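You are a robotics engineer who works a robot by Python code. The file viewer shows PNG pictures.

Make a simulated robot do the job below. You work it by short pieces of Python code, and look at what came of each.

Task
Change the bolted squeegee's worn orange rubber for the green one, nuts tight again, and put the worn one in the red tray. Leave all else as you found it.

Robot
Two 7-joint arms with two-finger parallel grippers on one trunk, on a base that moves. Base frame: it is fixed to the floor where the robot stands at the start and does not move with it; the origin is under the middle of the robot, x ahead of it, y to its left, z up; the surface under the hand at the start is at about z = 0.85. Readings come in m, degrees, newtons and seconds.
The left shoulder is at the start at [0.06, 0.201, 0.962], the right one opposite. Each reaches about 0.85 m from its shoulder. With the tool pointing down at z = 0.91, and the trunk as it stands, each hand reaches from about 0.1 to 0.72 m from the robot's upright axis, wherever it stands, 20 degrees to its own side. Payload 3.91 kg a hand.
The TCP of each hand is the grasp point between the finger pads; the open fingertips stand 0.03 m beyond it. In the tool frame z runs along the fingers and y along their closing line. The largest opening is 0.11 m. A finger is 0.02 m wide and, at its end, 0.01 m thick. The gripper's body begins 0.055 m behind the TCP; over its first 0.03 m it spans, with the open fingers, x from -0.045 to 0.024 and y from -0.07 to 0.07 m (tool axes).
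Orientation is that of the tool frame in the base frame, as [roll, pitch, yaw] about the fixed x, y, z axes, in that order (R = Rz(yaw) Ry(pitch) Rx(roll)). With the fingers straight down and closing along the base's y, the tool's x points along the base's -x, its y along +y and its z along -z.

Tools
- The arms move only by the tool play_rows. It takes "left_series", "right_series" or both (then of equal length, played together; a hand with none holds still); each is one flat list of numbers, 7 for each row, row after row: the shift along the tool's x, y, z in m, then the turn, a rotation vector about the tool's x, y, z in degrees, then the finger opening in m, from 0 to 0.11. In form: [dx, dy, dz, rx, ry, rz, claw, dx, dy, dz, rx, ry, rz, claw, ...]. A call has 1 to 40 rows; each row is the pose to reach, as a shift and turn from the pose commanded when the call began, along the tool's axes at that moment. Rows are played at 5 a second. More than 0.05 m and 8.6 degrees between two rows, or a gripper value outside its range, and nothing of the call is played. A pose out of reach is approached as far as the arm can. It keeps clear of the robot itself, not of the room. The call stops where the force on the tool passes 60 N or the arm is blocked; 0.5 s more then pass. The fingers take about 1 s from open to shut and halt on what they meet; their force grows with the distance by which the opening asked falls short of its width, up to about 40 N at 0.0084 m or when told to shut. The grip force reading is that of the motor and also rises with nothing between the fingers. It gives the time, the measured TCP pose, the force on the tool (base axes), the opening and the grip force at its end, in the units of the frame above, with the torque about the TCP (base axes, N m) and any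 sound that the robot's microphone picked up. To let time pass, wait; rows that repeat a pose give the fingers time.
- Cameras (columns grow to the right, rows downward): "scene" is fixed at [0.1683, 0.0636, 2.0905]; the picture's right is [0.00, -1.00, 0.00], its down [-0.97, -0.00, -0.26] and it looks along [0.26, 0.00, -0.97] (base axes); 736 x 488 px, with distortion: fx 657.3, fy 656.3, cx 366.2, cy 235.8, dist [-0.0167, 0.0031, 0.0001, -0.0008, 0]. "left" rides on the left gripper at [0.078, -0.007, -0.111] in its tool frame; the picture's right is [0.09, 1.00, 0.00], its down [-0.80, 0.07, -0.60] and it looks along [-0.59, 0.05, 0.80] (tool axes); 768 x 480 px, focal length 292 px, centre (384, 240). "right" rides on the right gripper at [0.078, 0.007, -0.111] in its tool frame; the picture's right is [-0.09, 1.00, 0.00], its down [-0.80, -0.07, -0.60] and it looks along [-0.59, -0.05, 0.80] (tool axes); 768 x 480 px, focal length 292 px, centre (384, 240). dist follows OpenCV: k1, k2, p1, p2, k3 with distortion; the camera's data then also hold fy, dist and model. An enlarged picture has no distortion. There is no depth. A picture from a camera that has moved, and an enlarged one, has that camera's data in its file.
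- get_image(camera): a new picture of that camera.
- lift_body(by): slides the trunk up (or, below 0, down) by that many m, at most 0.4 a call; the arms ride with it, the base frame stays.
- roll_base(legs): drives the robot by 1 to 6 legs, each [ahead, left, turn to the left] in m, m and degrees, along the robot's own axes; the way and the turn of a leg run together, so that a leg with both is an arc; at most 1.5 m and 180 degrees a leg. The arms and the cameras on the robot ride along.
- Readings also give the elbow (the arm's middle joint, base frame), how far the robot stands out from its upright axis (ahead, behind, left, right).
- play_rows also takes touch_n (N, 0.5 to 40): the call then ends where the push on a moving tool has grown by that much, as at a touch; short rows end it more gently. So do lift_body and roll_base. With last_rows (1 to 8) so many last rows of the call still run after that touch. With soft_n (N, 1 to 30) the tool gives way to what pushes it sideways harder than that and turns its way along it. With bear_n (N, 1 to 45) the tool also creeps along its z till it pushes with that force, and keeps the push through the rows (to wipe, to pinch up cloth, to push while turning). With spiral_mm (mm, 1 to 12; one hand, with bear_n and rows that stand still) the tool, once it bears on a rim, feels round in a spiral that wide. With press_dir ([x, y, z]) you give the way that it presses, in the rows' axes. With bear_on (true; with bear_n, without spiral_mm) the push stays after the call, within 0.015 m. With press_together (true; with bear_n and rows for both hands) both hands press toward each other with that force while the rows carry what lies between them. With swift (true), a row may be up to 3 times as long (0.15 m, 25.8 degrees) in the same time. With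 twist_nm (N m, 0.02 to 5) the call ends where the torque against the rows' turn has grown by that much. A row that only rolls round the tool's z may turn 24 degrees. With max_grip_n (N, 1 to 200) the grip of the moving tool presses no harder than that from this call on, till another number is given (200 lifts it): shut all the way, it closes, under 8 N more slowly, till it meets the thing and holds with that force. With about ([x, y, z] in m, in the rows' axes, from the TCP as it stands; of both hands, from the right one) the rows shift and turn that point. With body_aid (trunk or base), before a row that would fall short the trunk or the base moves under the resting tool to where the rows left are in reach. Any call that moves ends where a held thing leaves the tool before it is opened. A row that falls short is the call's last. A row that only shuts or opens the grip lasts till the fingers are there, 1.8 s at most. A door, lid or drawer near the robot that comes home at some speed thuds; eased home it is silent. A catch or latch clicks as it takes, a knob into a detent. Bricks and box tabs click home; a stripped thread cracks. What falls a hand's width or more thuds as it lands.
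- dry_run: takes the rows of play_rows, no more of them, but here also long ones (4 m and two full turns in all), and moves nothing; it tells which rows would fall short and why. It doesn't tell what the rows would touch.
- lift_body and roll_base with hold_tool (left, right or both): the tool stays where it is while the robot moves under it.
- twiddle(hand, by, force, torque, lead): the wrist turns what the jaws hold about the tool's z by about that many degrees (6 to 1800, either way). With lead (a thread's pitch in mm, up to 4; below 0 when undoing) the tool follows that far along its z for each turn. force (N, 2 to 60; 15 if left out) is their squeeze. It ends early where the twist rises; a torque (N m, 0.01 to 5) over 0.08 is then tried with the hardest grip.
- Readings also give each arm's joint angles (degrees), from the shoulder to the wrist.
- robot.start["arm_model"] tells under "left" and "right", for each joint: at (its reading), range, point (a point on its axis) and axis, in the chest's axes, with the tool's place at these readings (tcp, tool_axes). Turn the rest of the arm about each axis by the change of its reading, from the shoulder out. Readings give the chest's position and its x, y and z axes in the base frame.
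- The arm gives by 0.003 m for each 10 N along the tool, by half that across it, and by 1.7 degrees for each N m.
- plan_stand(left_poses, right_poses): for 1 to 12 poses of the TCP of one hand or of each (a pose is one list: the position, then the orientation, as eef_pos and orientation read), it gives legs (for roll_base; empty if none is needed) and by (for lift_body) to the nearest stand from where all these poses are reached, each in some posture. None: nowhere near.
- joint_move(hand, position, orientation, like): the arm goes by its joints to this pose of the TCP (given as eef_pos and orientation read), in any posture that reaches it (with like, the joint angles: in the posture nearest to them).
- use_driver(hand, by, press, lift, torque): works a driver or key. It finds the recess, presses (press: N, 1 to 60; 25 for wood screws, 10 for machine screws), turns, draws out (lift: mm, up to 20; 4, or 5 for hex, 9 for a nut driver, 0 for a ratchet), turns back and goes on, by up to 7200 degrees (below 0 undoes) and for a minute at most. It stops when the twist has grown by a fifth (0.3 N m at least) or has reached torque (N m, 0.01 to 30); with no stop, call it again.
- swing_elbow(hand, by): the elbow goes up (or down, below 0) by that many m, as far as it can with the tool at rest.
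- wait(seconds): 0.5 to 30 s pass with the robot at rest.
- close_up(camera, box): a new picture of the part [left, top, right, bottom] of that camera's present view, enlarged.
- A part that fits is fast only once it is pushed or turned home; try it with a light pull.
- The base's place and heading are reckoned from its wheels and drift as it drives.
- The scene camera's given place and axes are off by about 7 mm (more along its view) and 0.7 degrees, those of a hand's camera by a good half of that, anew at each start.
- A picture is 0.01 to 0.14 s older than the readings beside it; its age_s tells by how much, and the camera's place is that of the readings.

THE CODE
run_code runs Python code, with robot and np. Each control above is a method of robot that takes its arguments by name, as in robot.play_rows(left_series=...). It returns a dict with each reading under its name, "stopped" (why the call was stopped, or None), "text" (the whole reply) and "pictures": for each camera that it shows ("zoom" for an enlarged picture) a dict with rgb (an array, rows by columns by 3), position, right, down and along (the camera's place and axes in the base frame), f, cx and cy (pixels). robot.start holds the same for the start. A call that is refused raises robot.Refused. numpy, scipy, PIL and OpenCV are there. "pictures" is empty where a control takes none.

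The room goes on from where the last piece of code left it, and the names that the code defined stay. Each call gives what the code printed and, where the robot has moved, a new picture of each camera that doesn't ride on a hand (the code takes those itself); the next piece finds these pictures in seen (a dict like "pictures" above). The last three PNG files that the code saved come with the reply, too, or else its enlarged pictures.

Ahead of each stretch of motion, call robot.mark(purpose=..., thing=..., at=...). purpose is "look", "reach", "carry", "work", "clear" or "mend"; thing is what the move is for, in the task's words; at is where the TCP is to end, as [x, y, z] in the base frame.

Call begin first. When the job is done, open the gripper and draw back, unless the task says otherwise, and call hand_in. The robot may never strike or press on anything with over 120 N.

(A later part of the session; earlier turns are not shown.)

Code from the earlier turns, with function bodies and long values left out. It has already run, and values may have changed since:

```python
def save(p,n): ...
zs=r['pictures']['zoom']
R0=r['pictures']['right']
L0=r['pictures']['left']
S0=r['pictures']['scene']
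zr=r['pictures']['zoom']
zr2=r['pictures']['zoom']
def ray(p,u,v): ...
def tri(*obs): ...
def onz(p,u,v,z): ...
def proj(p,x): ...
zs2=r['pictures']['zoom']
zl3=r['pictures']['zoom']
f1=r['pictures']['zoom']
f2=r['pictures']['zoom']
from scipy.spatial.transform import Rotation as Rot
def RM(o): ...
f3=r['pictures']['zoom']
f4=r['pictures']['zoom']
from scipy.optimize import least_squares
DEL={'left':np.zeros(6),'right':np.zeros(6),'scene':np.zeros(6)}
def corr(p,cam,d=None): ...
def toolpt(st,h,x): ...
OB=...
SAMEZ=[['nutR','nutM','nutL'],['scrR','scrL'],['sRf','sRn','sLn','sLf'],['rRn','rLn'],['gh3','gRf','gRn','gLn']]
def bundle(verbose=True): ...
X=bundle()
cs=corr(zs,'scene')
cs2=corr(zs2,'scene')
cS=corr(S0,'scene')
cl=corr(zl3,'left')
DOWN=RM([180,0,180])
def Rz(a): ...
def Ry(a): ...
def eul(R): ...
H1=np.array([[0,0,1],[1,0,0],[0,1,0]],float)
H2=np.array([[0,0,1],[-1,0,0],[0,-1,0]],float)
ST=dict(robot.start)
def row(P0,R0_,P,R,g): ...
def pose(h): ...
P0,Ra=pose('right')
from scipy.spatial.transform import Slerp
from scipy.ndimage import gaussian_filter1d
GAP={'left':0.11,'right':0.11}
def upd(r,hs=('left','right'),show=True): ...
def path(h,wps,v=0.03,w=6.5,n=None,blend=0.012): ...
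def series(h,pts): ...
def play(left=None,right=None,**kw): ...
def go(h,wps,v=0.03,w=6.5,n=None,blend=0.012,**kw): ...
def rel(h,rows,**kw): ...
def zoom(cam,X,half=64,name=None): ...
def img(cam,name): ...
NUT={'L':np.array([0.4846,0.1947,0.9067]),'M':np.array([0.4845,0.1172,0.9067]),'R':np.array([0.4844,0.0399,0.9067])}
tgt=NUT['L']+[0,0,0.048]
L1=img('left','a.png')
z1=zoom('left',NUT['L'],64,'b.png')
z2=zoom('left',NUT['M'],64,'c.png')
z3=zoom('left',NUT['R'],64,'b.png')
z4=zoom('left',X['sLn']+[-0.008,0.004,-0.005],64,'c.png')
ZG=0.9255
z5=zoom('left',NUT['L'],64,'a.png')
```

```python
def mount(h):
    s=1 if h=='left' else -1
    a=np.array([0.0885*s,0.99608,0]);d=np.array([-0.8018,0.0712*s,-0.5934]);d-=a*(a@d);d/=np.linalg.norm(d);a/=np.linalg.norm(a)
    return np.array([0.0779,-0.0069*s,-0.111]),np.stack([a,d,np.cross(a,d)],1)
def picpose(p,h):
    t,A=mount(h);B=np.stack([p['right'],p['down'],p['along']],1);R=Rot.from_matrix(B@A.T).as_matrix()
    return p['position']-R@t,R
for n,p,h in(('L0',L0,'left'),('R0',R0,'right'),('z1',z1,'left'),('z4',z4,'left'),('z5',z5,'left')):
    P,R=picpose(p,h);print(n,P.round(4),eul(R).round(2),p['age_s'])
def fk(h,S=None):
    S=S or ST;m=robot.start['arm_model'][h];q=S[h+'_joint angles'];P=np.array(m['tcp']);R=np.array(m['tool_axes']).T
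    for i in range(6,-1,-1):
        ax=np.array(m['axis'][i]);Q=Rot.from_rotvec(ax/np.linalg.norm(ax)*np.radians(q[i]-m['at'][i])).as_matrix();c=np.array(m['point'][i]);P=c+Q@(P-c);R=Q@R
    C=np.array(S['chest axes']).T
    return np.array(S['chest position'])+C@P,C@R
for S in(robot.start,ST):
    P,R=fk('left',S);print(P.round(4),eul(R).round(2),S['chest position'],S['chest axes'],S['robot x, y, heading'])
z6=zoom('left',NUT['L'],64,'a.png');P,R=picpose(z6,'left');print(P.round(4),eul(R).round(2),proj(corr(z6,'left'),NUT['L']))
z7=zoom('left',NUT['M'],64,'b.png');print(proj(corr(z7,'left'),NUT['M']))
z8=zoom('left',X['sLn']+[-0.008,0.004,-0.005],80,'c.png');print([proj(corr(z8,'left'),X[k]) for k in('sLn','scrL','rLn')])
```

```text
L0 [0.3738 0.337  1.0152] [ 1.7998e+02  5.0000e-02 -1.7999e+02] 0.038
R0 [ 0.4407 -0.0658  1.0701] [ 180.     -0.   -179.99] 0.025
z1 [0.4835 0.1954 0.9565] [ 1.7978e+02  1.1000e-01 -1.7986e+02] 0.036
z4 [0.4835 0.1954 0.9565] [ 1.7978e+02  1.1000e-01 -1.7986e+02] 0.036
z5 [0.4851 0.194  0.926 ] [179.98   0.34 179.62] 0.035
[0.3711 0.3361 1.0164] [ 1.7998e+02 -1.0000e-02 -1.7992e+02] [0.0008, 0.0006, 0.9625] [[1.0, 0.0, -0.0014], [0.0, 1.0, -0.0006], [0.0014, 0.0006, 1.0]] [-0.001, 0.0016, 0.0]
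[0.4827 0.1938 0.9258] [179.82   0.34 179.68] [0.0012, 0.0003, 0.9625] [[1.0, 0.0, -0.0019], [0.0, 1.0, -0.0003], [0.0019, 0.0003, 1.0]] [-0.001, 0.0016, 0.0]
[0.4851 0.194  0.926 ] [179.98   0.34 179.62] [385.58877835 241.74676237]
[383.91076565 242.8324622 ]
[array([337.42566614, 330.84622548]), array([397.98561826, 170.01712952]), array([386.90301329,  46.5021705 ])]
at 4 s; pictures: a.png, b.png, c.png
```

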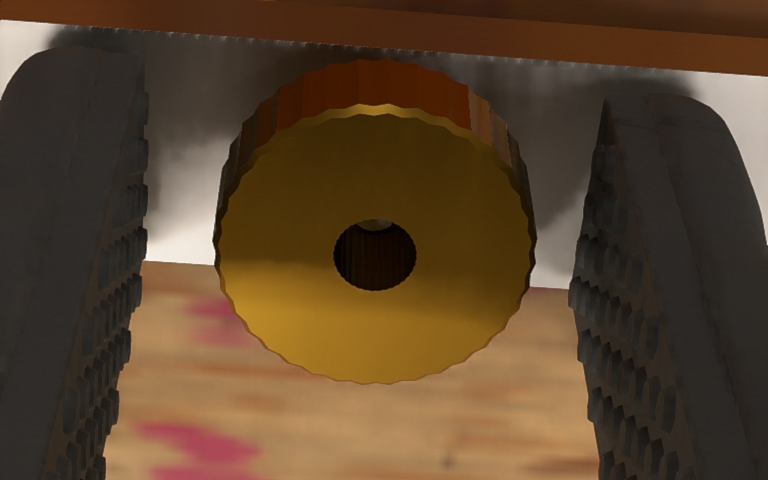

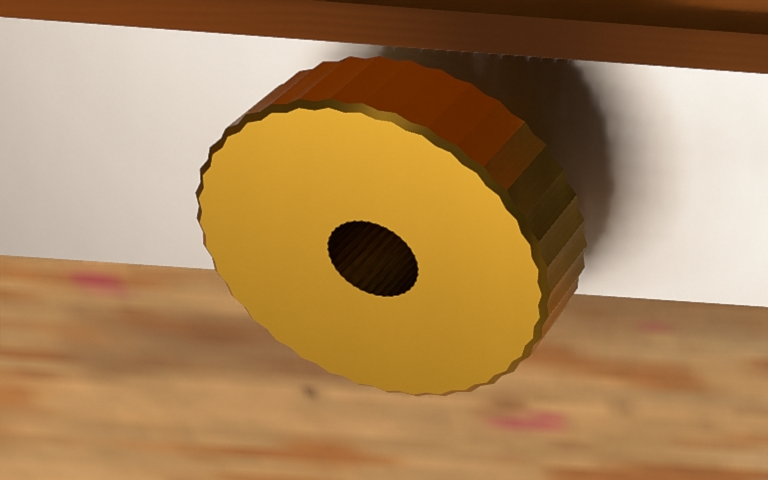

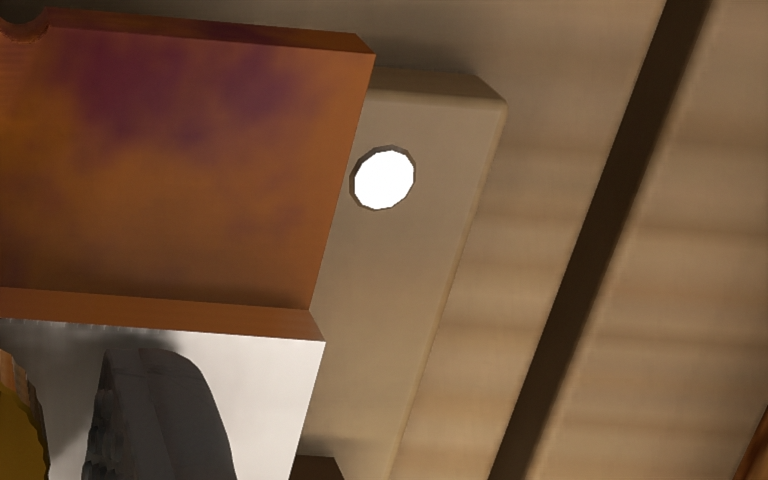

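```python
import cv2
np.set_printoptions(suppress=True)
KN=[]
for (f,h,s,uv1,uv2) in[(f1,'left',-1,(413,121),(445,336)),(f2,'left',1,(326,110),(257,306)),(f3,'right',-1,(386,106),(445,289)),(f4,'right',1,(328,121),(299,315))]:
    P,R=picpose(f,h)
    KN.append((f,h,*uv1,P+R@[0.01,s*0.055,0.03]));KN.append((f,h,*uv2,P+R@[-0.01,s*0.055,0.03]))
OB['nutR']+=[(z3,'left',389.5,241.5)]
OB['sRf']+=[(z3,'left',119,256.5)]
OB['sLn']+=[(z4,'left',326,339.5),(z8,'left',325.5,342)]
OB['scrL']+=[(z4,'left',397.5,179.5),(z8,'left',384,179.5)]
OB['rLn']+=[(z4,'left',375.5,32),(z8,'left',376,55)]
OB['nutL']+=[(z5,'left',375,254.5)];OB['nutM']+=[(z7,'left',373,258.5)]
def key(p): return tuple(np.round(p['position'],4))
STN={}
def corr2(p,c,d=None,s=None):
    q=corr(p,c,d);s=STN.get(key(p),np.zeros(3)) if s is None else s
    q['position']=q['position']+s;return q
def bundle(verbose=True):
    names=list(OB);cams=['left','right','scene']
    ks=sorted({key(p) for n in names for p,c,u,v in OB[n] if c!='scene'})
    X0=[tri(*[(corr2(p,c),u,v) for p,c,u,v in OB[n]])[0] for n in names]
    x0=np.concatenate([DEL[c] for c in cams]+[STN.get(k,np.zeros(3)) for k in ks]+X0);m=18+3*len(ks)
    def res(x,det=False):
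        D={c:x[6*i:6*i+6] for i,c in enumerate(cams)};X=dict(zip(names,x[m:].reshape(-1,3)));S=dict(zip(ks,x[18:m].reshape(-1,3)));r=list(x[18:m]/0.0008);dd=[]
        for c in cams: r+=list(D[c]/((1 if c=='scene' else 0.6)*np.array([.006,.006,.012,.011,.011,.011])))
        def e(p,c,u,v,Y,s):
            q=corr2(p,c,D[c],s);return (proj(q,Y)-[u,v])/p['f']*((Y-q['position'])@q['along'])
        for p,c,u,v,Y in KN:
            ee=e(p,c,u,v,Y,np.zeros(3));r+=list(ee/0.0003);dd.append(('kn',c,ee))
        for n in names:
            for p,c,u,v in OB[n]:
                ee=e(p,c,u,v,X[n],S.get(key(p),np.zeros(3)));r+=list(ee/(0.0004 if c=='scene' or p['f']<1000 else 0.00015));dd.append((n,c,ee))
        for g in SAMEZ:
            z=np.array([X[n][2] for n in g]);r+=list((z-z.mean())/0.0002)
        return dd if det else np.array(r)
    s=least_squares(res,x0,x_scale=0.001,max_nfev=8)
    for i,c in enumerate(cams): DEL[c]=s.x[6*i:6*i+6]
    STN.update(zip(ks,s.x[18:m].reshape(-1,3)));X=dict(zip(names,s.x[m:].reshape(-1,3)))
    if verbose:
        for c in cams: print(c,(DEL[c][:3]*1000).round(1),np.degrees(DEL[c][3:]).round(2))
        for k in ks: print(np.array(k),(STN[k]*1000).round(1))
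        for n in names: print(n,X[n].round(4))
        print([(n,c,(e*1000).round(1).tolist()) for n,c,e in res(s.x,True) if np.abs(e).max()>0.0004])
    return X
X=bundle()
P,R=picpose(z5,'left');P=P+STN[key(z5)];print('tool',P.round(4),'nut in tool',(R.T@(X['nutL']-P)).round(4))
c=corr2(z8,'left')
for z in(0.877,0.878,0.876): print('rubber bottom corner',onz(c,355,34,z))
for z in(0.883,0.884): print('strip bottom corner',onz(c,309,310,z))
```

```text
left [ 0.6  0.9 12.2] [-0.02  0.08  0.18]
right [-1.9  0.3  1.8] [-0.18 -0.26  0.09]
scene [ 1.1  3.3 18.5] [-0.04  0.24 -0.21]
[0.2958 0.3301 1.1261] [ 0.1 -0.1  0.4]
[ 0.3628 -0.0589  1.1811] [0.1 0.  0.4]
[0.4054 0.1879 1.0673] [ 0.1 -0.4  0.3]
[0.4065 0.1876 1.0365] [-0.3  0.4 -1. ]
nutR [0.4854 0.0397 0.9059]
nutM [0.4856 0.1173 0.9059]
nutL [0.4856 0.1951 0.9058]
scrR [ 0.4666 -0.0139  0.8613]
scrL [0.4669 0.2491 0.8613]
sRf [ 0.4963 -0.0022  0.8907]
sRn [ 0.4745 -0.0024  0.8904]
sLn [0.4749 0.2371 0.8906]
sLf [0.4969 0.2369 0.8905]
rRn [ 0.4476 -0.0024  0.8827]
rLn [0.448  0.2371 0.8827]
gh3 [ 0.5028 -0.2795  0.8709]
gRf [ 0.5145 -0.3214  0.8709]
gRn [ 0.4649 -0.3207  0.8709]
gLn [ 0.4652 -0.0817  0.8709]
[('kn', 'right', [-0.1, 0.4]), ('rLn', 'right', [-0.0, -0.5])]
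tool [0.4848 0.1945 0.925 ] nut in tool [-0.0007  0.0007  0.0192]
rubber bottom corner [0.4475 0.2363 0.877 ]
rubber bottom corner [0.4473 0.236  0.878 ]
rubber bottom corner [0.4477 0.2366 0.876 ]
strip bottom corner [0.4747 0.237  0.883 ]
strip bottom corner [0.4743 0.2367 0.884 ]
at 4 s; pictures: none, as the robot has not moved
```

```python
EST={'left':(P.copy(),R.copy()),'right':picpose(R0,'right')}
def pose(h): return EST[h]
def fuse(h):
    p=robot.get_image(camera=h)['pictures'][h];P,R=picpose(p,h)
    return (P+np.array(ST[h+'_eef_pos']))/2,R
def play(left=None,right=None,**kw):
    a={}
    if left: a['left_series']=series('left',left)
    if right: a['right_series']=series('right',right)
    r=robot.play_rows(**a,**kw)
    upd(r,[h for h,x in(('left',left),('right',right)) if x])
    for h,x in(('left',left),('right',right)):
        if x:
            GAP[h]=x[-1][2];f=fuse(h)
            EST[h]=f if (r['stopped'] or 'bear_n' in kw or 'soft_n' in kw) else (np.array(x[-1][0]),x[-1][1])
            print('  est',EST[h][0].round(4),'fused',f[0].round(4),'tilt',Rot.from_matrix(f[1]@x[-1][1].T).as_rotvec(degrees=True).round(2),'fk',fk(h)[0].round(4))
    return r
for k in 'LMR': NUT[k]=X['nut'+k].copy()
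ZG=0.925
g=np.array([*NUT['L'][:2],ZG])
play(left=[(g,DOWN,0.030),(g,DOWN,0.0)])
za=zoom('left',NUT['L'],64,'a.png');FK0=fk('left')[0]
```

```text
t 5.1 stopped: None
left [0.4859, 0.1935, 0.9233] [179.9, -0.3, -179.8] F [-0.1, -0.8, 0.6] T [-0.02, -0.05, 0.07] gap 0.0248 39.9 q [-4.4, 27.2, 5.9, 90.7, -24.4, 68.0, 20.4]
{"left joints allow a turn about the tool's z of": [210.0, -220.0]}
  est [0.4856 0.1951 0.925 ] fused [0.4859 0.1941 0.9248] tilt [0.08 0.13 0.19] fk [0.4841 0.1939 0.9257]
at 5 s; pictures: scene, a.png
```

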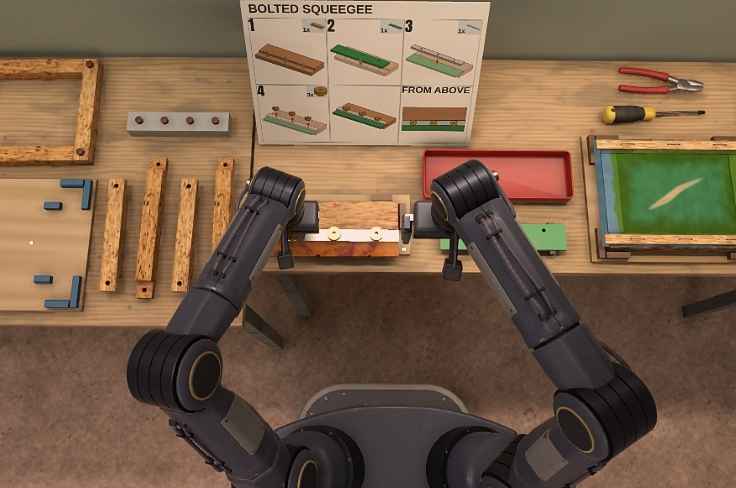

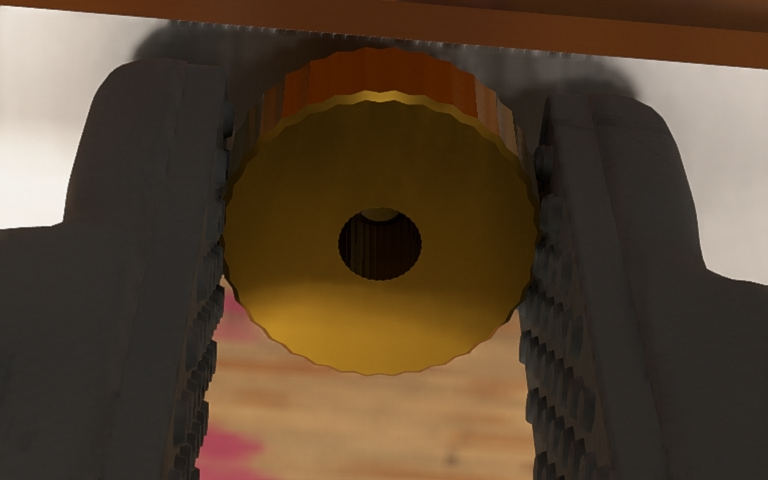

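```python
def intool(p,h,u,v,zt):
    P,R=picpose(p,h);o,d=ray(corr(p,h),u,v);o=R.T@(o-P);d=R.T@d
    return (o+d*(zt-o[2])/d[2])
print(intool(za,'left',380,244,0.0192).round(4))
robot.mark(purpose='work',thing='left nut',at=[0.4856,0.1951,0.932])
r=robot.twiddle(hand='left',by=-720,force=30,torque=1.0,lead=-1.0);print(r['text']);upd(r,show=False)
zb=zoom('left',NUT['L'],64,'a.png');img('left','b.png');print(picpose(zb,'left')[0].round(4),eul(picpose(zb,'left')[1]).round(2),fk('left')[0]-FK0)
```

```text
[0.0008 0.     0.0192]
t: 37.4
left_eef_pos: [0.485, 0.1943, 0.9271]
left_orientation: [178.7, -0.2, 0.7]
left_force: [0.3, -1.3, -0.1]
left_mean force: [-0.23, 0.12, -1.47]
left_torque: [0.02, -0.02, -0.01]
left_finger_gap: 0.0387
left_grip_force: 0.1
left_joint angles: [-54.0, 50.7, -78.0, 91.2, 33.0, 71.2, 155.7]
left_elbow: [0.2133, 0.0769, 1.2354]
right_eef_pos: [0.4407, -0.0653, 1.0702]
right_orientation: [-179.9, -0.2, 180.0]
right_force: [0.3, 0.1, 0.4]
right_mean force: [-0.21, -0.08, 0.02]
right_torque: [0.02, -0.03, 0.0]
right_finger_gap: 0.1099
right_grip_force: 0.0
right_joint angles: [-40.1, 24.6, -12.3, 76.6, -12.5, 89.1, 29.7]
right_elbow: [0.1678, -0.222, 1.2826]
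trunk travel left (down, up): [-0.406, 0.184]
robot x, y, heading: [-0.001, 0.0016, 0.0]
stands out: [0.587, 0.287, 0.298, 0.299]
chest position: [0.0017, 0.0011, 0.9622]
chest axes: [[1.0, 0.0, -0.0019], [0.0, 1.0, 0.0001], [0.0019, -0.0001, 1.0]]
fingers rolled: -720.0
strokes: 5
[0.4851 0.1944 0.9289] [178.79   0.08   0.6 ] [-0.00137681  0.00079982  0.00276264]
at 37 s; pictures: scene, a.png, b.png
```

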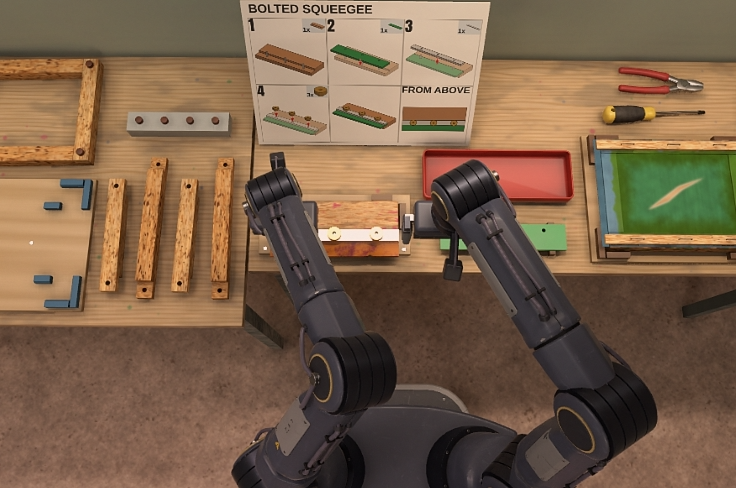

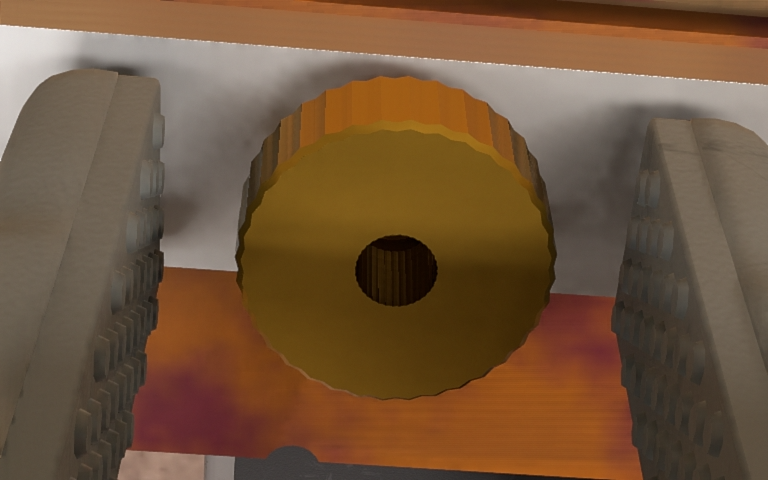

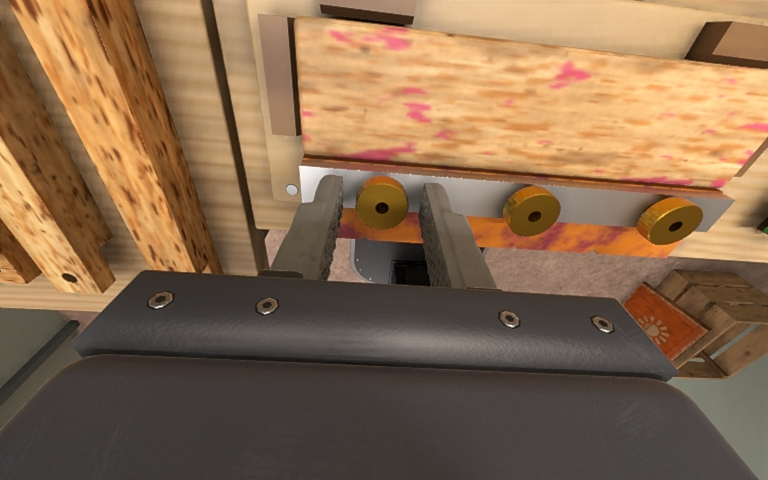

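```python
def blob(z,uv,dark=True,rad=75,thr=None):
    g=z['rgb'].astype(float);g=g[...,0] if dark else g.min(2)
    g=cv2.GaussianBlur(g,(0,0),1.2);yy,xx=np.mgrid[:g.shape[0],:g.shape[1]];m=np.hypot(xx-uv[0],yy-uv[1])<rad
    ring=m&(np.hypot(xx-uv[0],yy-uv[1])>rad*0.85);bg=np.median(g[ring])
    if dark: b=(g<(thr or 0.65*bg+0.35*np.percentile(g[m],3)))&m
    else: b=(g>(thr or 0.5*bg+0.5*np.percentile(g[m],97)))&m
    cs_,_=cv2.findContours(b.astype(np.uint8),cv2.RETR_EXTERNAL,cv2.CHAIN_APPROX_NONE);c=cv2.convexHull(max(cs_,key=cv2.contourArea));M=cv2.moments(c)
    return M['m10']/M['m00']+.5,M['m01']/M['m00']+.5
print(blob(z7,(375,255)),blob(z3,(385,240)),blob(z8,(384,180),False,55),blob(zb,(396,270)))
zc=zoom('left',NUT['M'],64);zd=zoom('left',X['nutR']+[0,-0.02,-0.008],64,'a.png');ze=zoom('left',X['sLf']+[-0.005,0,0],64,'b.png')
print(blob(zc,(384,240),rad=90),proj(corr(zc,'left'),NUT['M']))
print([(k,proj(corr(zd,'left'),X[k]).round()) for k in('nutR','sRf','sRn')],[(k,proj(corr(ze,'left'),X[k]).round()) for k in('scrL','sLf')])
```

```text
(372.99022092267705, 258.82212475633526) (389.5414380020679, 241.9514833373101) (384.0500226054382, 179.95779241749014) (396.70327294815445, 271.12868474648945)
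(394.05264971820134, 256.0010339374772) [384.28372739 241.46405021]
[('nutR', array([256., 276.])), ('sRf', array([616., 118.])), ('sRn', array([439., 309.]))] [('scrL', array([343., 340.])), ('sLf', array([379., 182.]))]
at 37 s; pictures: a.png, b.png
```

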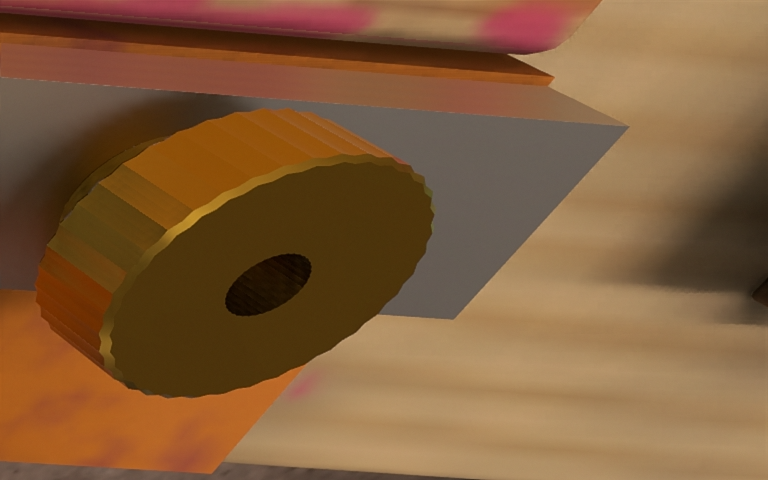

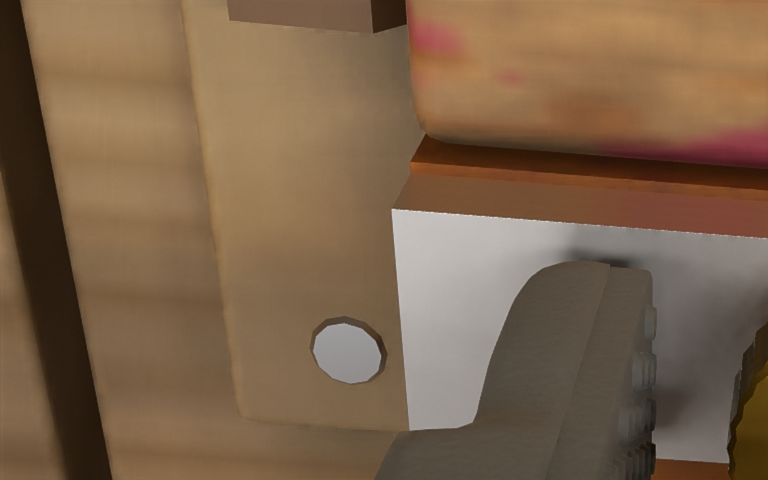

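```python
OB['nutM']+=[(zc,'left',394,256)];OB['nutR']+=[(zd,'left',268.5,285)]
OB['sRf']+=[(zd,'left',629,127)];OB['sRn']+=[(zd,'left',454,319.5)];OB['rRn']+=[(zd,'left',213,474)]
OB['scrL']+=[(ze,'left',347.5,353.5)];OB['sLf']+=[(ze,'left',391.5,209)]
X=bundle()
P,R=picpose(zb,'left');P=P+STN[key(zb)];print('tool',P.round(4))
o,d=ray(corr2(zb,'left'),396.7,271);pt=o+d*(X['nutL'][0]-o[0])/d[0];print('nut now',pt.round(4),'rise',pt[2]-X['nutL'][2],'in tool',(R.T@(pt-P)).round(4))
Lb=img('left','a.png')
print('wood stain',tri((corr2(Lb,'left'),573,73),(corr2(L1,'left'),267,234)))
print('wood stain',tri((corr2(Lb,'left'),418,110),(corr2(zr,'right'),498,287)))
```

```text
left [ 0.6  0.8 12.1] [-0.03  0.07  0.22]
right [-2.3  0.2  1.8] [-0.18 -0.13  0.08]
scene [ 1.6  3.7 19. ] [-0.03  0.22 -0.26]
[0.2958 0.3301 1.1261] [ 0.3 -0.6  0.4]
[ 0.3628 -0.0589  1.1811] [ 0.  -0.1  0.4]
[0.4054 0.1879 1.0673] [-0.1 -0.4  0.6]
[0.4065 0.1876 1.0365] [-0.5  0.4 -0.6]
[0.563  0.2045 1.0396] [ 0.3  0.7 -0.6]
nutR [0.4851 0.0396 0.9063]
nutM [0.4852 0.1173 0.9064]
nutL [0.4853 0.1951 0.9063]
scrR [ 0.4662 -0.0139  0.8623]
scrL [0.4665 0.2489 0.8623]
sRf [ 0.496  -0.0021  0.8912]
sRn [ 0.4742 -0.0024  0.8911]
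sLn [0.4744 0.2368 0.8915]
sLf [0.4959 0.2366 0.8915]
rRn [ 0.4474 -0.0024  0.8833]
rLn [0.4477 0.237  0.8834]
gh3 [ 0.5032 -0.2795  0.8704]
gRf [ 0.5149 -0.3213  0.8703]
gRn [ 0.4653 -0.3207  0.8703]
gLn [ 0.4654 -0.0817  0.8703]
[('kn', 'right', [-0.1, 0.5]), ('sRn', 'left', [-0.6, 0.4]), ('sLf', 'right', [0.5, -0.3])]
tool [0.4853 0.1951 0.9283]
nut now [0.4853 0.1948 0.9092] rise 0.002826533245954721 in tool [-0.     -0.      0.0191]
wood stain (array([0.5461, 0.114 , 0.8813]), [0.6, 0.6])
wood stain (array([0.5245, 0.1811, 0.8831]), [0.3, 0.3])
at 37 s; pictures: a.png
```

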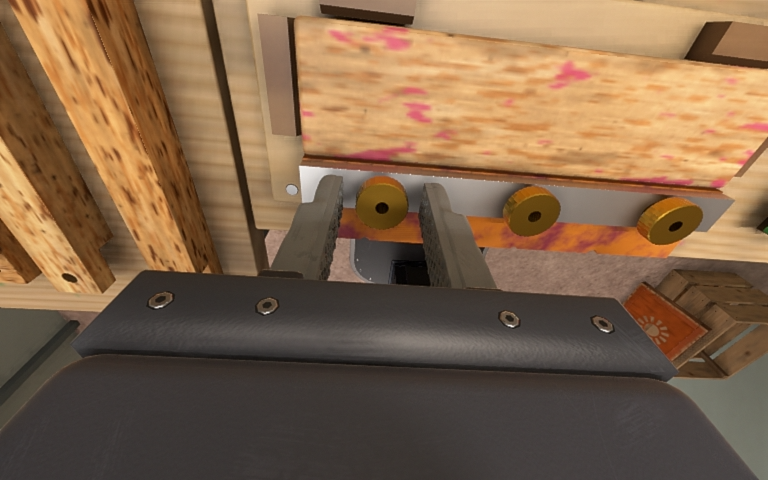

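```python
def brief(r):
    print('\n'.join(l for l in r['text'].split('\n') if not l.startswith(('right_','trunk','robot x','stands','chest'))));upd(r,show=False)
r=robot.twiddle(hand='left',by=-1800,force=20,torque=0.5,lead=-1.25);brief(r)
zb=zoom('left',NUT['L']+[0,0,0.008],64,'a.png');img('left','b.png');print(picpose(zb,'left')[0].round(4),eul(picpose(zb,'left')[1]).round(2),fk('left')[0]-FK0)
```

```text
t: 73.0
left_eef_pos: [0.4832, 0.1942, 0.932]
left_orientation: [179.2, -0.2, 21.1]
left_force: [-0.7, 1.0, -0.5]
left_torque: [0.03, -0.02, 0.0]
left_finger_gap: 0.0251
left_grip_force: 19.3
left_joint angles: [-56.0, 58.9, -88.6, 91.0, 42.8, 77.2, 169.0]
left_elbow: [0.2244, 0.0363, 1.2071]
fingers rolled: -740.0
strokes: 5
stopped: it has come off its thread and is still held
[0.4842 0.1953 0.9349] [179.28  -0.1   21.04] [-0.00195784  0.00147794  0.00901907]
at 73 s; pictures: scene, a.png, b.png
```

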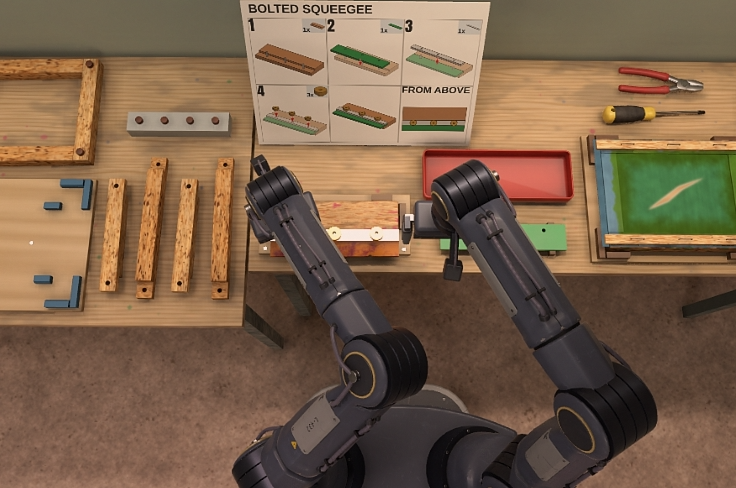

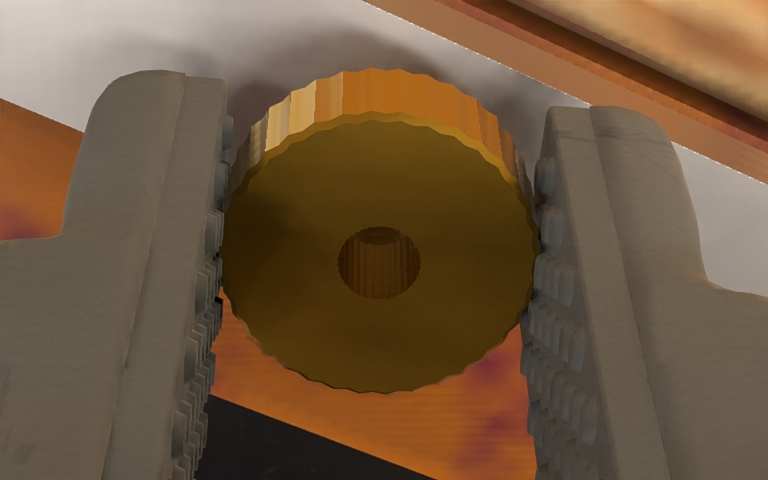

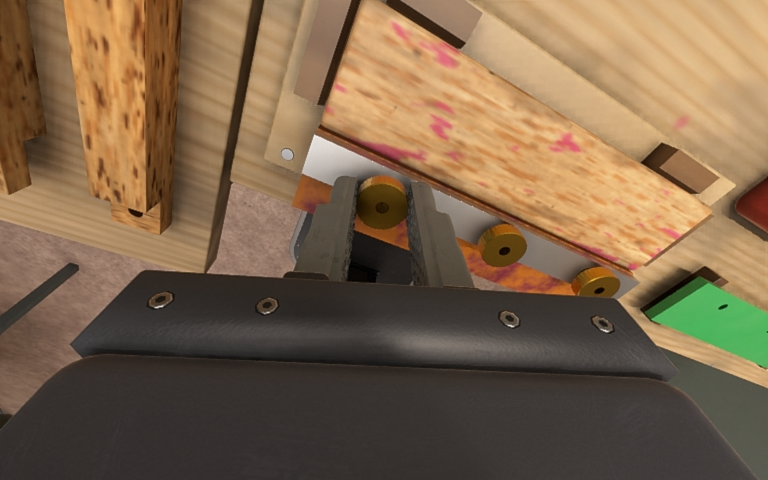

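```python
def Y(a): return Rz(a-180)@DOWN
print('nut in tool',intool(zb,'left',379,263,0.0191).round(4))
EST['left']=fuse('left');GAP['left']=0.0
p0=EST['left'][0];print(p0)
PARK={'L':np.array([0.612,0.195]),'M':np.array([0.612,0.125]),'R':np.array([0.612,0.055])}
robot.mark(purpose='carry',thing='left nut',at=[*PARK['L'],0.884])
go('left',[(p0+[0,0,0.02],Y(375),0),([0.545,0.195,0.96],Y(320),0),([*PARK['L'],0.94],Y(260),0),([*PARK['L'],0.892],Y(250),0)],v=0.02,w=8,blend=0.006,max_grip_n=20)
img('left','a.png')
go('left',[([*PARK['L'],0.880],Y(250),0)],v=0.002,touch_n=2.5)
print(ST['left_elbow'])
```

```text
nut in tool [ 0.0002 -0.      0.0191]
[0.48372286 0.19473413 0.93343063]
t 78.4 stopped: None
left [0.613, 0.1951, 0.8919] [-180.0, 0.0, -109.4] F [-0.3, -0.9, -0.7] T [-0.01, 0.0, 0.01] gap 0.0251 18.8 q [-28.1, 58.4, -53.2, 58.5, 23.8, 75.8, 59.0]
{"left joints allow a turn about the tool's z of": [260.0, -130.0]}
  est [0.612 0.195 0.892] fused [0.6129 0.1951 0.8926] tilt [0.21 0.01 0.54] fk [0.6116 0.1965 0.8945]
t 80.7 stopped: stopped in row 9 (left hand): the force on the tool changed by as much as was asked; the commanded pose now lies on the row's line, as far along as the tool got
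left [0.6138, 0.1963, 0.8832] [179.9, 0.0, -109.9] F [-0.8, 0.8, -0.9] T [0.02, -0.01, -0.03] gap 0.0251 19.3 q [-27.8, 59.0, -52.7, 59.1, 23.9, 74.7, 58.4]
{"left joints allow a turn about the tool's z of": [260.0, -130.0], 'stopped in row 9 (left hand)': "the force on the tool changed by as much as was asked; the commanded pose now lies on the row's line, as far along as the tool got"}
  est [0.6138 0.1956 0.8837] fused [0.6138 0.1956 0.8837] tilt [0.13 0.05 0.18] fk [0.6116 0.1957 0.8849]
[0.3157, 0.1316, 1.1697]
at 81 s; pictures: scene, a.png
```

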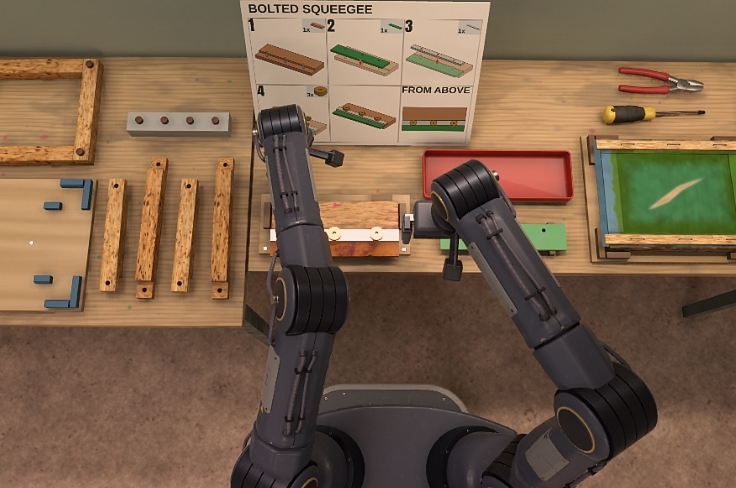

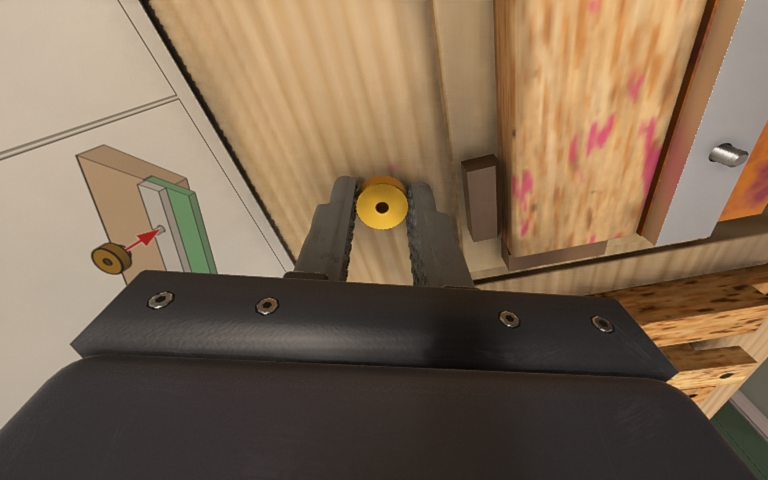

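```python
zs_L=zoom('left',[0.4853,0.1951,0.895],64,'c.png')
PARKED={'L':EST['left'][0].copy()}
p0,Rl=EST['left']
robot.mark(purpose='clear',thing='left nut',at=list(p0+[0,0,0.05]))
play(left=[(p0,Rl,0.04)])
robot.mark(purpose='reach',thing='middle nut',at=[0.4852,0.1173,0.9255])
for k in 'LMR': NUT[k]=X['nut'+k].copy()
lp=path('left',[(p0+[0,0,0.03],Y(245),0.04),([0.59,0.18,0.96],Y(205),0.04),([0.4852,0.1173,0.968],Y(100),0.04),([0.4852,0.1173,0.942],Y(90),0.04)],v=0.02,w=8,blend=0.006)
rp=path('right',[([0.45,-0.17,1.04],Y(270),0.024)],n=len(lp))
play(left=lp,right=rp)
def locate(h,marks,sig=0.0008,verbose=True,names=None):
    """marks: (xyz,dark,rad); tool position from landmarks, with the fused reading as prior"""
    f=fuse(h);A=np.eye(3)/sig**2;b=A@((f[0]+EST[h][0])/2);rs=[]
    for i,(Xw,dark,rad) in enumerate(marks):
        z=zoom(h,Xw,64,names[i] if names else None);c=corr(z,h);uv0=proj(c,Xw);uv=blob(z,uv0,dark,rad);uv=blob(z,uv,dark,rad)
        P,R=picpose(z,h);o,d=ray(c,*uv);M=np.eye(3)-np.outer(d,d);t=np.array(Xw)-(o-P);A+=M/0.00015**2;b+=M@t/0.00015**2;rs.append((M,t,uv0,uv))
    P=np.linalg.solve(A,b)
    if verbose: print('located',P.round(4),[(np.round(uv0),np.round(uv,1),round(1000*float(np.linalg.norm(M@(P-t))),2)) for M,t,uv0,uv in rs])
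    return P,f[1]
img('left','b.png')
loc=locate('left',[(NUT['M'],True,80)],names=['a.png']);print(ST['left_elbow'],ST['right_elbow'])
```

```text
t 81.4 stopped: None
left [0.6138, 0.1963, 0.8834] [179.9, 0.0, -109.9] F [-0.3, 0.8, -0.4] T [0.0, -0.02, 0.01] gap 0.0399 0.0 q [-27.8, 59.0, -52.7, 59.0, 23.9, 74.8, 58.5]
{'left_mean force': [-0.23, 0.1, -0.48], 'right_mean force': [0.13, -0.24, -0.03], "left joints allow a turn about the tool's z of": [260.0, -130.0]}
  est [0.6138 0.1956 0.8837] fused [0.6138 0.1956 0.8839] tilt [-0.    0.06 -0.  ] fk [0.6118 0.1955 0.8854]
t 88.0 stopped: None
left [0.484, 0.1155, 0.9416] [-179.9, 0.1, 90.4] F [-0.8, -0.7, 0.0] T [-0.04, 0.03, 0.02] gap 0.0399 0.1 q [-34.1, 31.7, -22.2, 87.9, -8.5, 67.6, -71.7]
right [0.4495, -0.1719, 1.0421] [179.9, -0.1, -90.1] F [-0.4, -0.2, 0.1] T [0.01, 0.01, -0.01] gap 0.0251 0.1 q [-18.9, 17.4, -1.2, 84.3, -18.8, 84.8, -69.4]
{"left joints allow a turn about the tool's z of": [110.0, -290.0], "right joints allow a turn about the tool's z of": [300.0, -110.0]}
  est [0.4852 0.1173 0.942 ] fused [0.484  0.1156 0.9421] tilt [-0.13  0.04  0.28] fk [0.4821 0.1171 0.9433]
  est [ 0.45 -0.17  1.04] fused [ 0.4493 -0.1726  1.0418] tilt [ 0.09  0.06 -0.13] fk [ 0.4476 -0.172   1.0438]
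located [0.4841 0.1175 0.9415] [(array([383., 241.]), array([380.2, 264.2]), 0.04)]
[0.2072, 0.2055, 1.2654] [0.1583, -0.2776, 1.276]
at 88 s; pictures: scene, c.png, b.png, a.png
```

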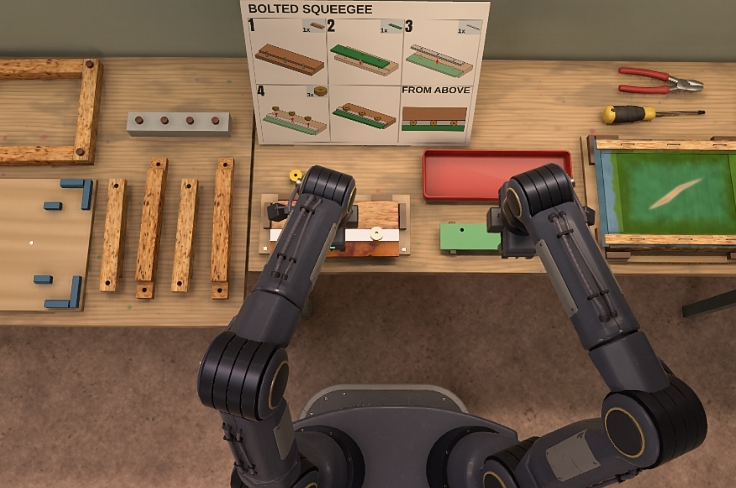

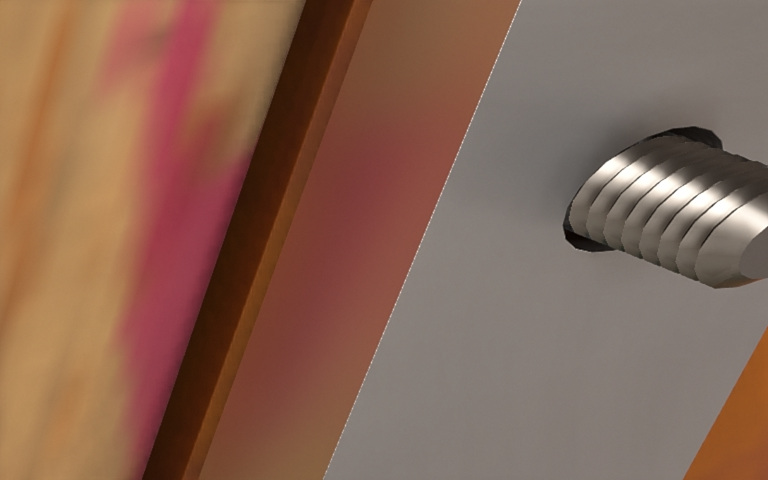

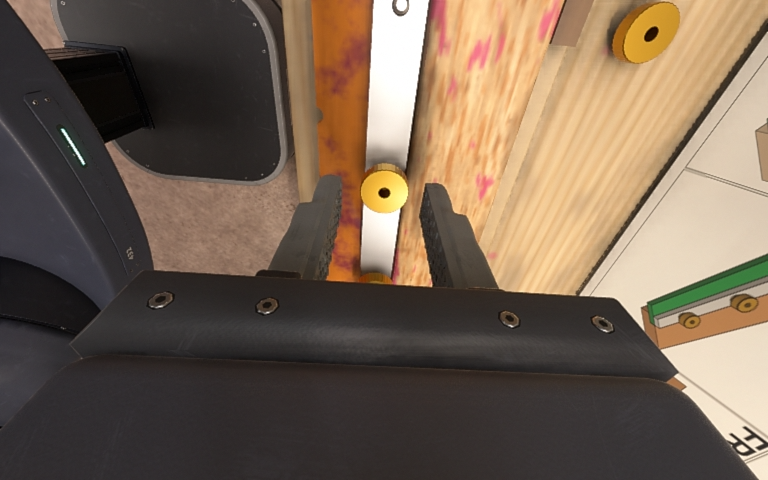

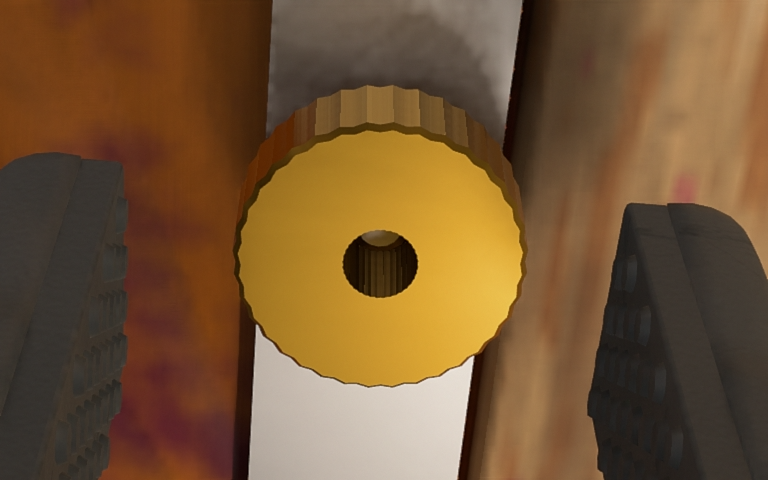

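```python
zt=zoom('left',[0.4853,0.1951,0.898],64,'a.png');zm=zoom('left',NUT['M'],64)
zp=zoom('left',[0.613,0.1956,0.865],64,'b.png')
print(proj(corr(zt,'left'),[0.4853,0.1951,0.899]),blob(zp,proj(corr(zp,'left'),[0.613,0.1956,0.865]),True,80))
```

```text
[383.18364966 -19.85608624] (374.20743667339156, 205.36956399910332)
at 88 s; pictures: a.png, b.png
```

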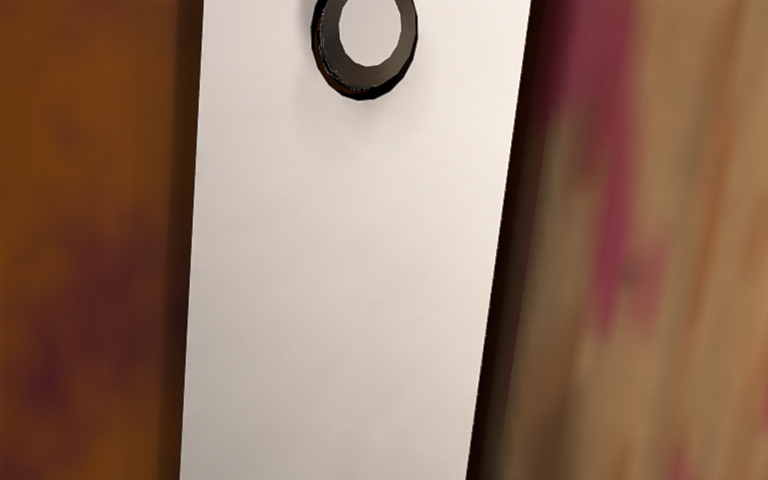

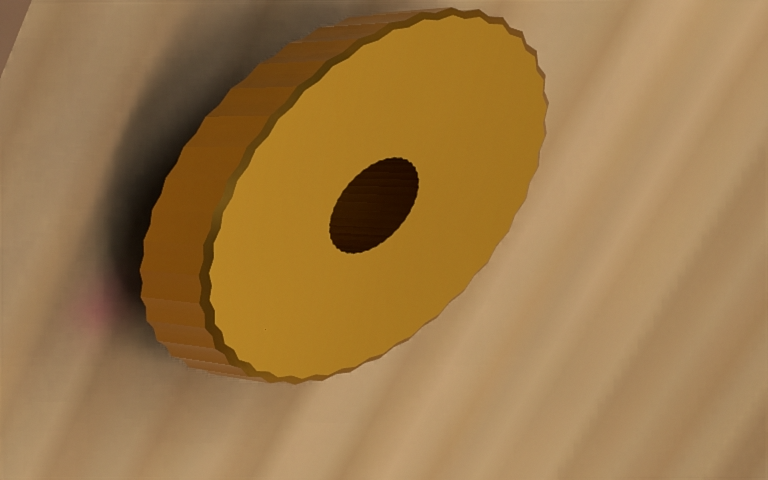

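```python
def locm(h,obs,sig=0.001):
    f=fuse(h);A=np.eye(3)/sig**2;b=A@((f[0]+EST[h][0])/2);rs=[]
    for z,Xw,uv in obs:
        P,R=picpose(z,h);o,d=ray(corr(z,h),*uv);M=np.eye(3)-np.outer(d,d);t=np.array(Xw)-(o-P);A+=M/0.00015**2;b+=M@t/0.00015**2;rs.append((M,t))
    Pn=np.linalg.solve(A,b);STN[key(z)]=Pn-P
    print('located',Pn.round(4),[round(1000*float(np.linalg.norm(M@(Pn-t))),2) for M,t in rs])
    return Pn,f[1]
STUD={k:np.array([*NUT[k][:2],0.899]) for k in 'LMR'}
EST['left']=locm('left',[(zt,STUD['L'],(370,30)),(zm,NUT['M'],(380.2,264.2))])
print('parked L',onz(corr2(zp,'left'),374.2,205.4,0.865))
g=np.array([*NUT['M'][:2],0.9255])
assert np.linalg.norm(EST['left'][0][:2]-g[:2])<0.003
play(left=path('left',[(g,Y(90),0.034)],v=0.01)+[(g,Y(90),0.0)],max_grip_n=200)
za=zoom('left',NUT['M'],64,'a.png');uv=blob(za,(384,250),True,80);print(uv,intool(za,'left',*uv,0.0191).round(4))
```

```text
located [0.4842 0.1182 0.9428] [0.26, 0.26]
parked L [0.6133 0.1966 0.865 ]
t 89.6 stopped: None
left [0.4853, 0.1159, 0.9243] [179.9, 0.0, 90.0] F [0.3, 0.1, 2.0] T [0.1, 0.08, -0.01] gap 0.0239 40.2 q [-33.2, 33.0, -21.9, 89.3, -8.5, 64.6, -72.0]
{"left joints allow a turn about the tool's z of": [110.0, -300.0]}
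  est [0.4852 0.1173 0.9255] fused [0.4849 0.1156 0.9253] tilt [-0.18 -0.04 -0.04] fk [0.4837 0.1168 0.9258]
(372.19937039035796, 274.4013851412124) [-0.0009 -0.      0.0191]
at 90 s; pictures: scene, a.png
```

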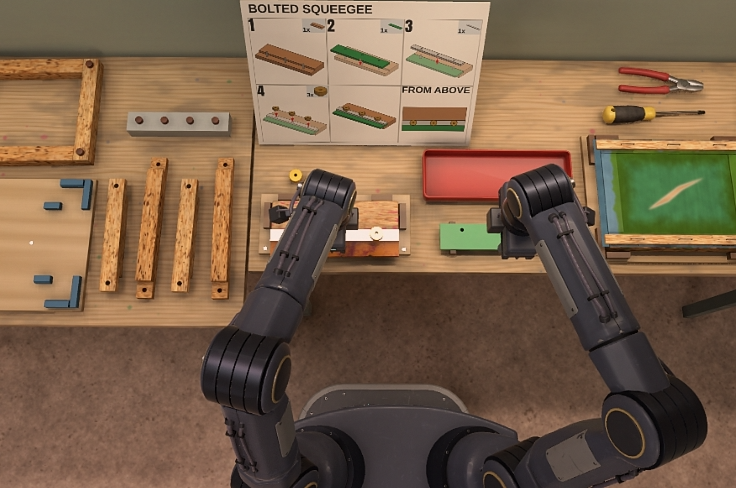

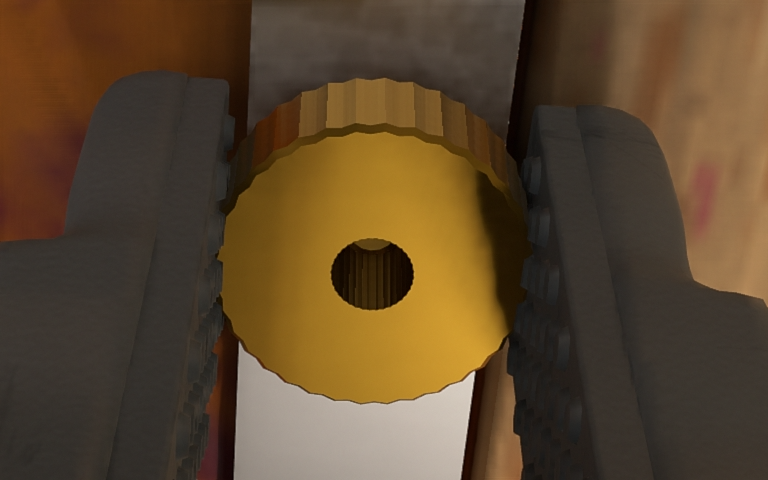

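```python
robot.mark(purpose='work',thing='middle nut',at=[0.4852,0.1173,0.934])
FK0=fk('left')[0]
r=robot.twiddle(hand='left',by=-1800,force=25,torque=1.0,lead=-1.25);brief(r)
zb=zoom('left',NUT['M']+[0,0,0.008],64,'a.png');img('left','b.png');print(picpose(zb,'left')[0].round(4),eul(picpose(zb,'left')[1]).round(2),fk('left')[0]-FK0)
```

```text
t: 144.8
left_eef_pos: [0.4838, 0.116, 0.9329]
left_orientation: [-179.6, 0.5, 10.8]
left_force: [0.0, -0.4, -1.0]
left_torque: [0.04, 0.01, -0.02]
left_finger_gap: 0.0238
left_grip_force: 23.0
left_joint angles: [-62.6, 62.7, -85.5, 88.1, 43.6, 79.5, 169.6]
left_elbow: [0.2014, 0.0064, 1.2007]
fingers rolled: -1540.0
strokes: 9
stopped: it has come off its thread and is still held
[0.4852 0.1161 0.9342] [-179.72    0.58   10.77] [-0.00020725 -0.00198909  0.00808967]
at 145 s; pictures: scene, a.png, b.png
```

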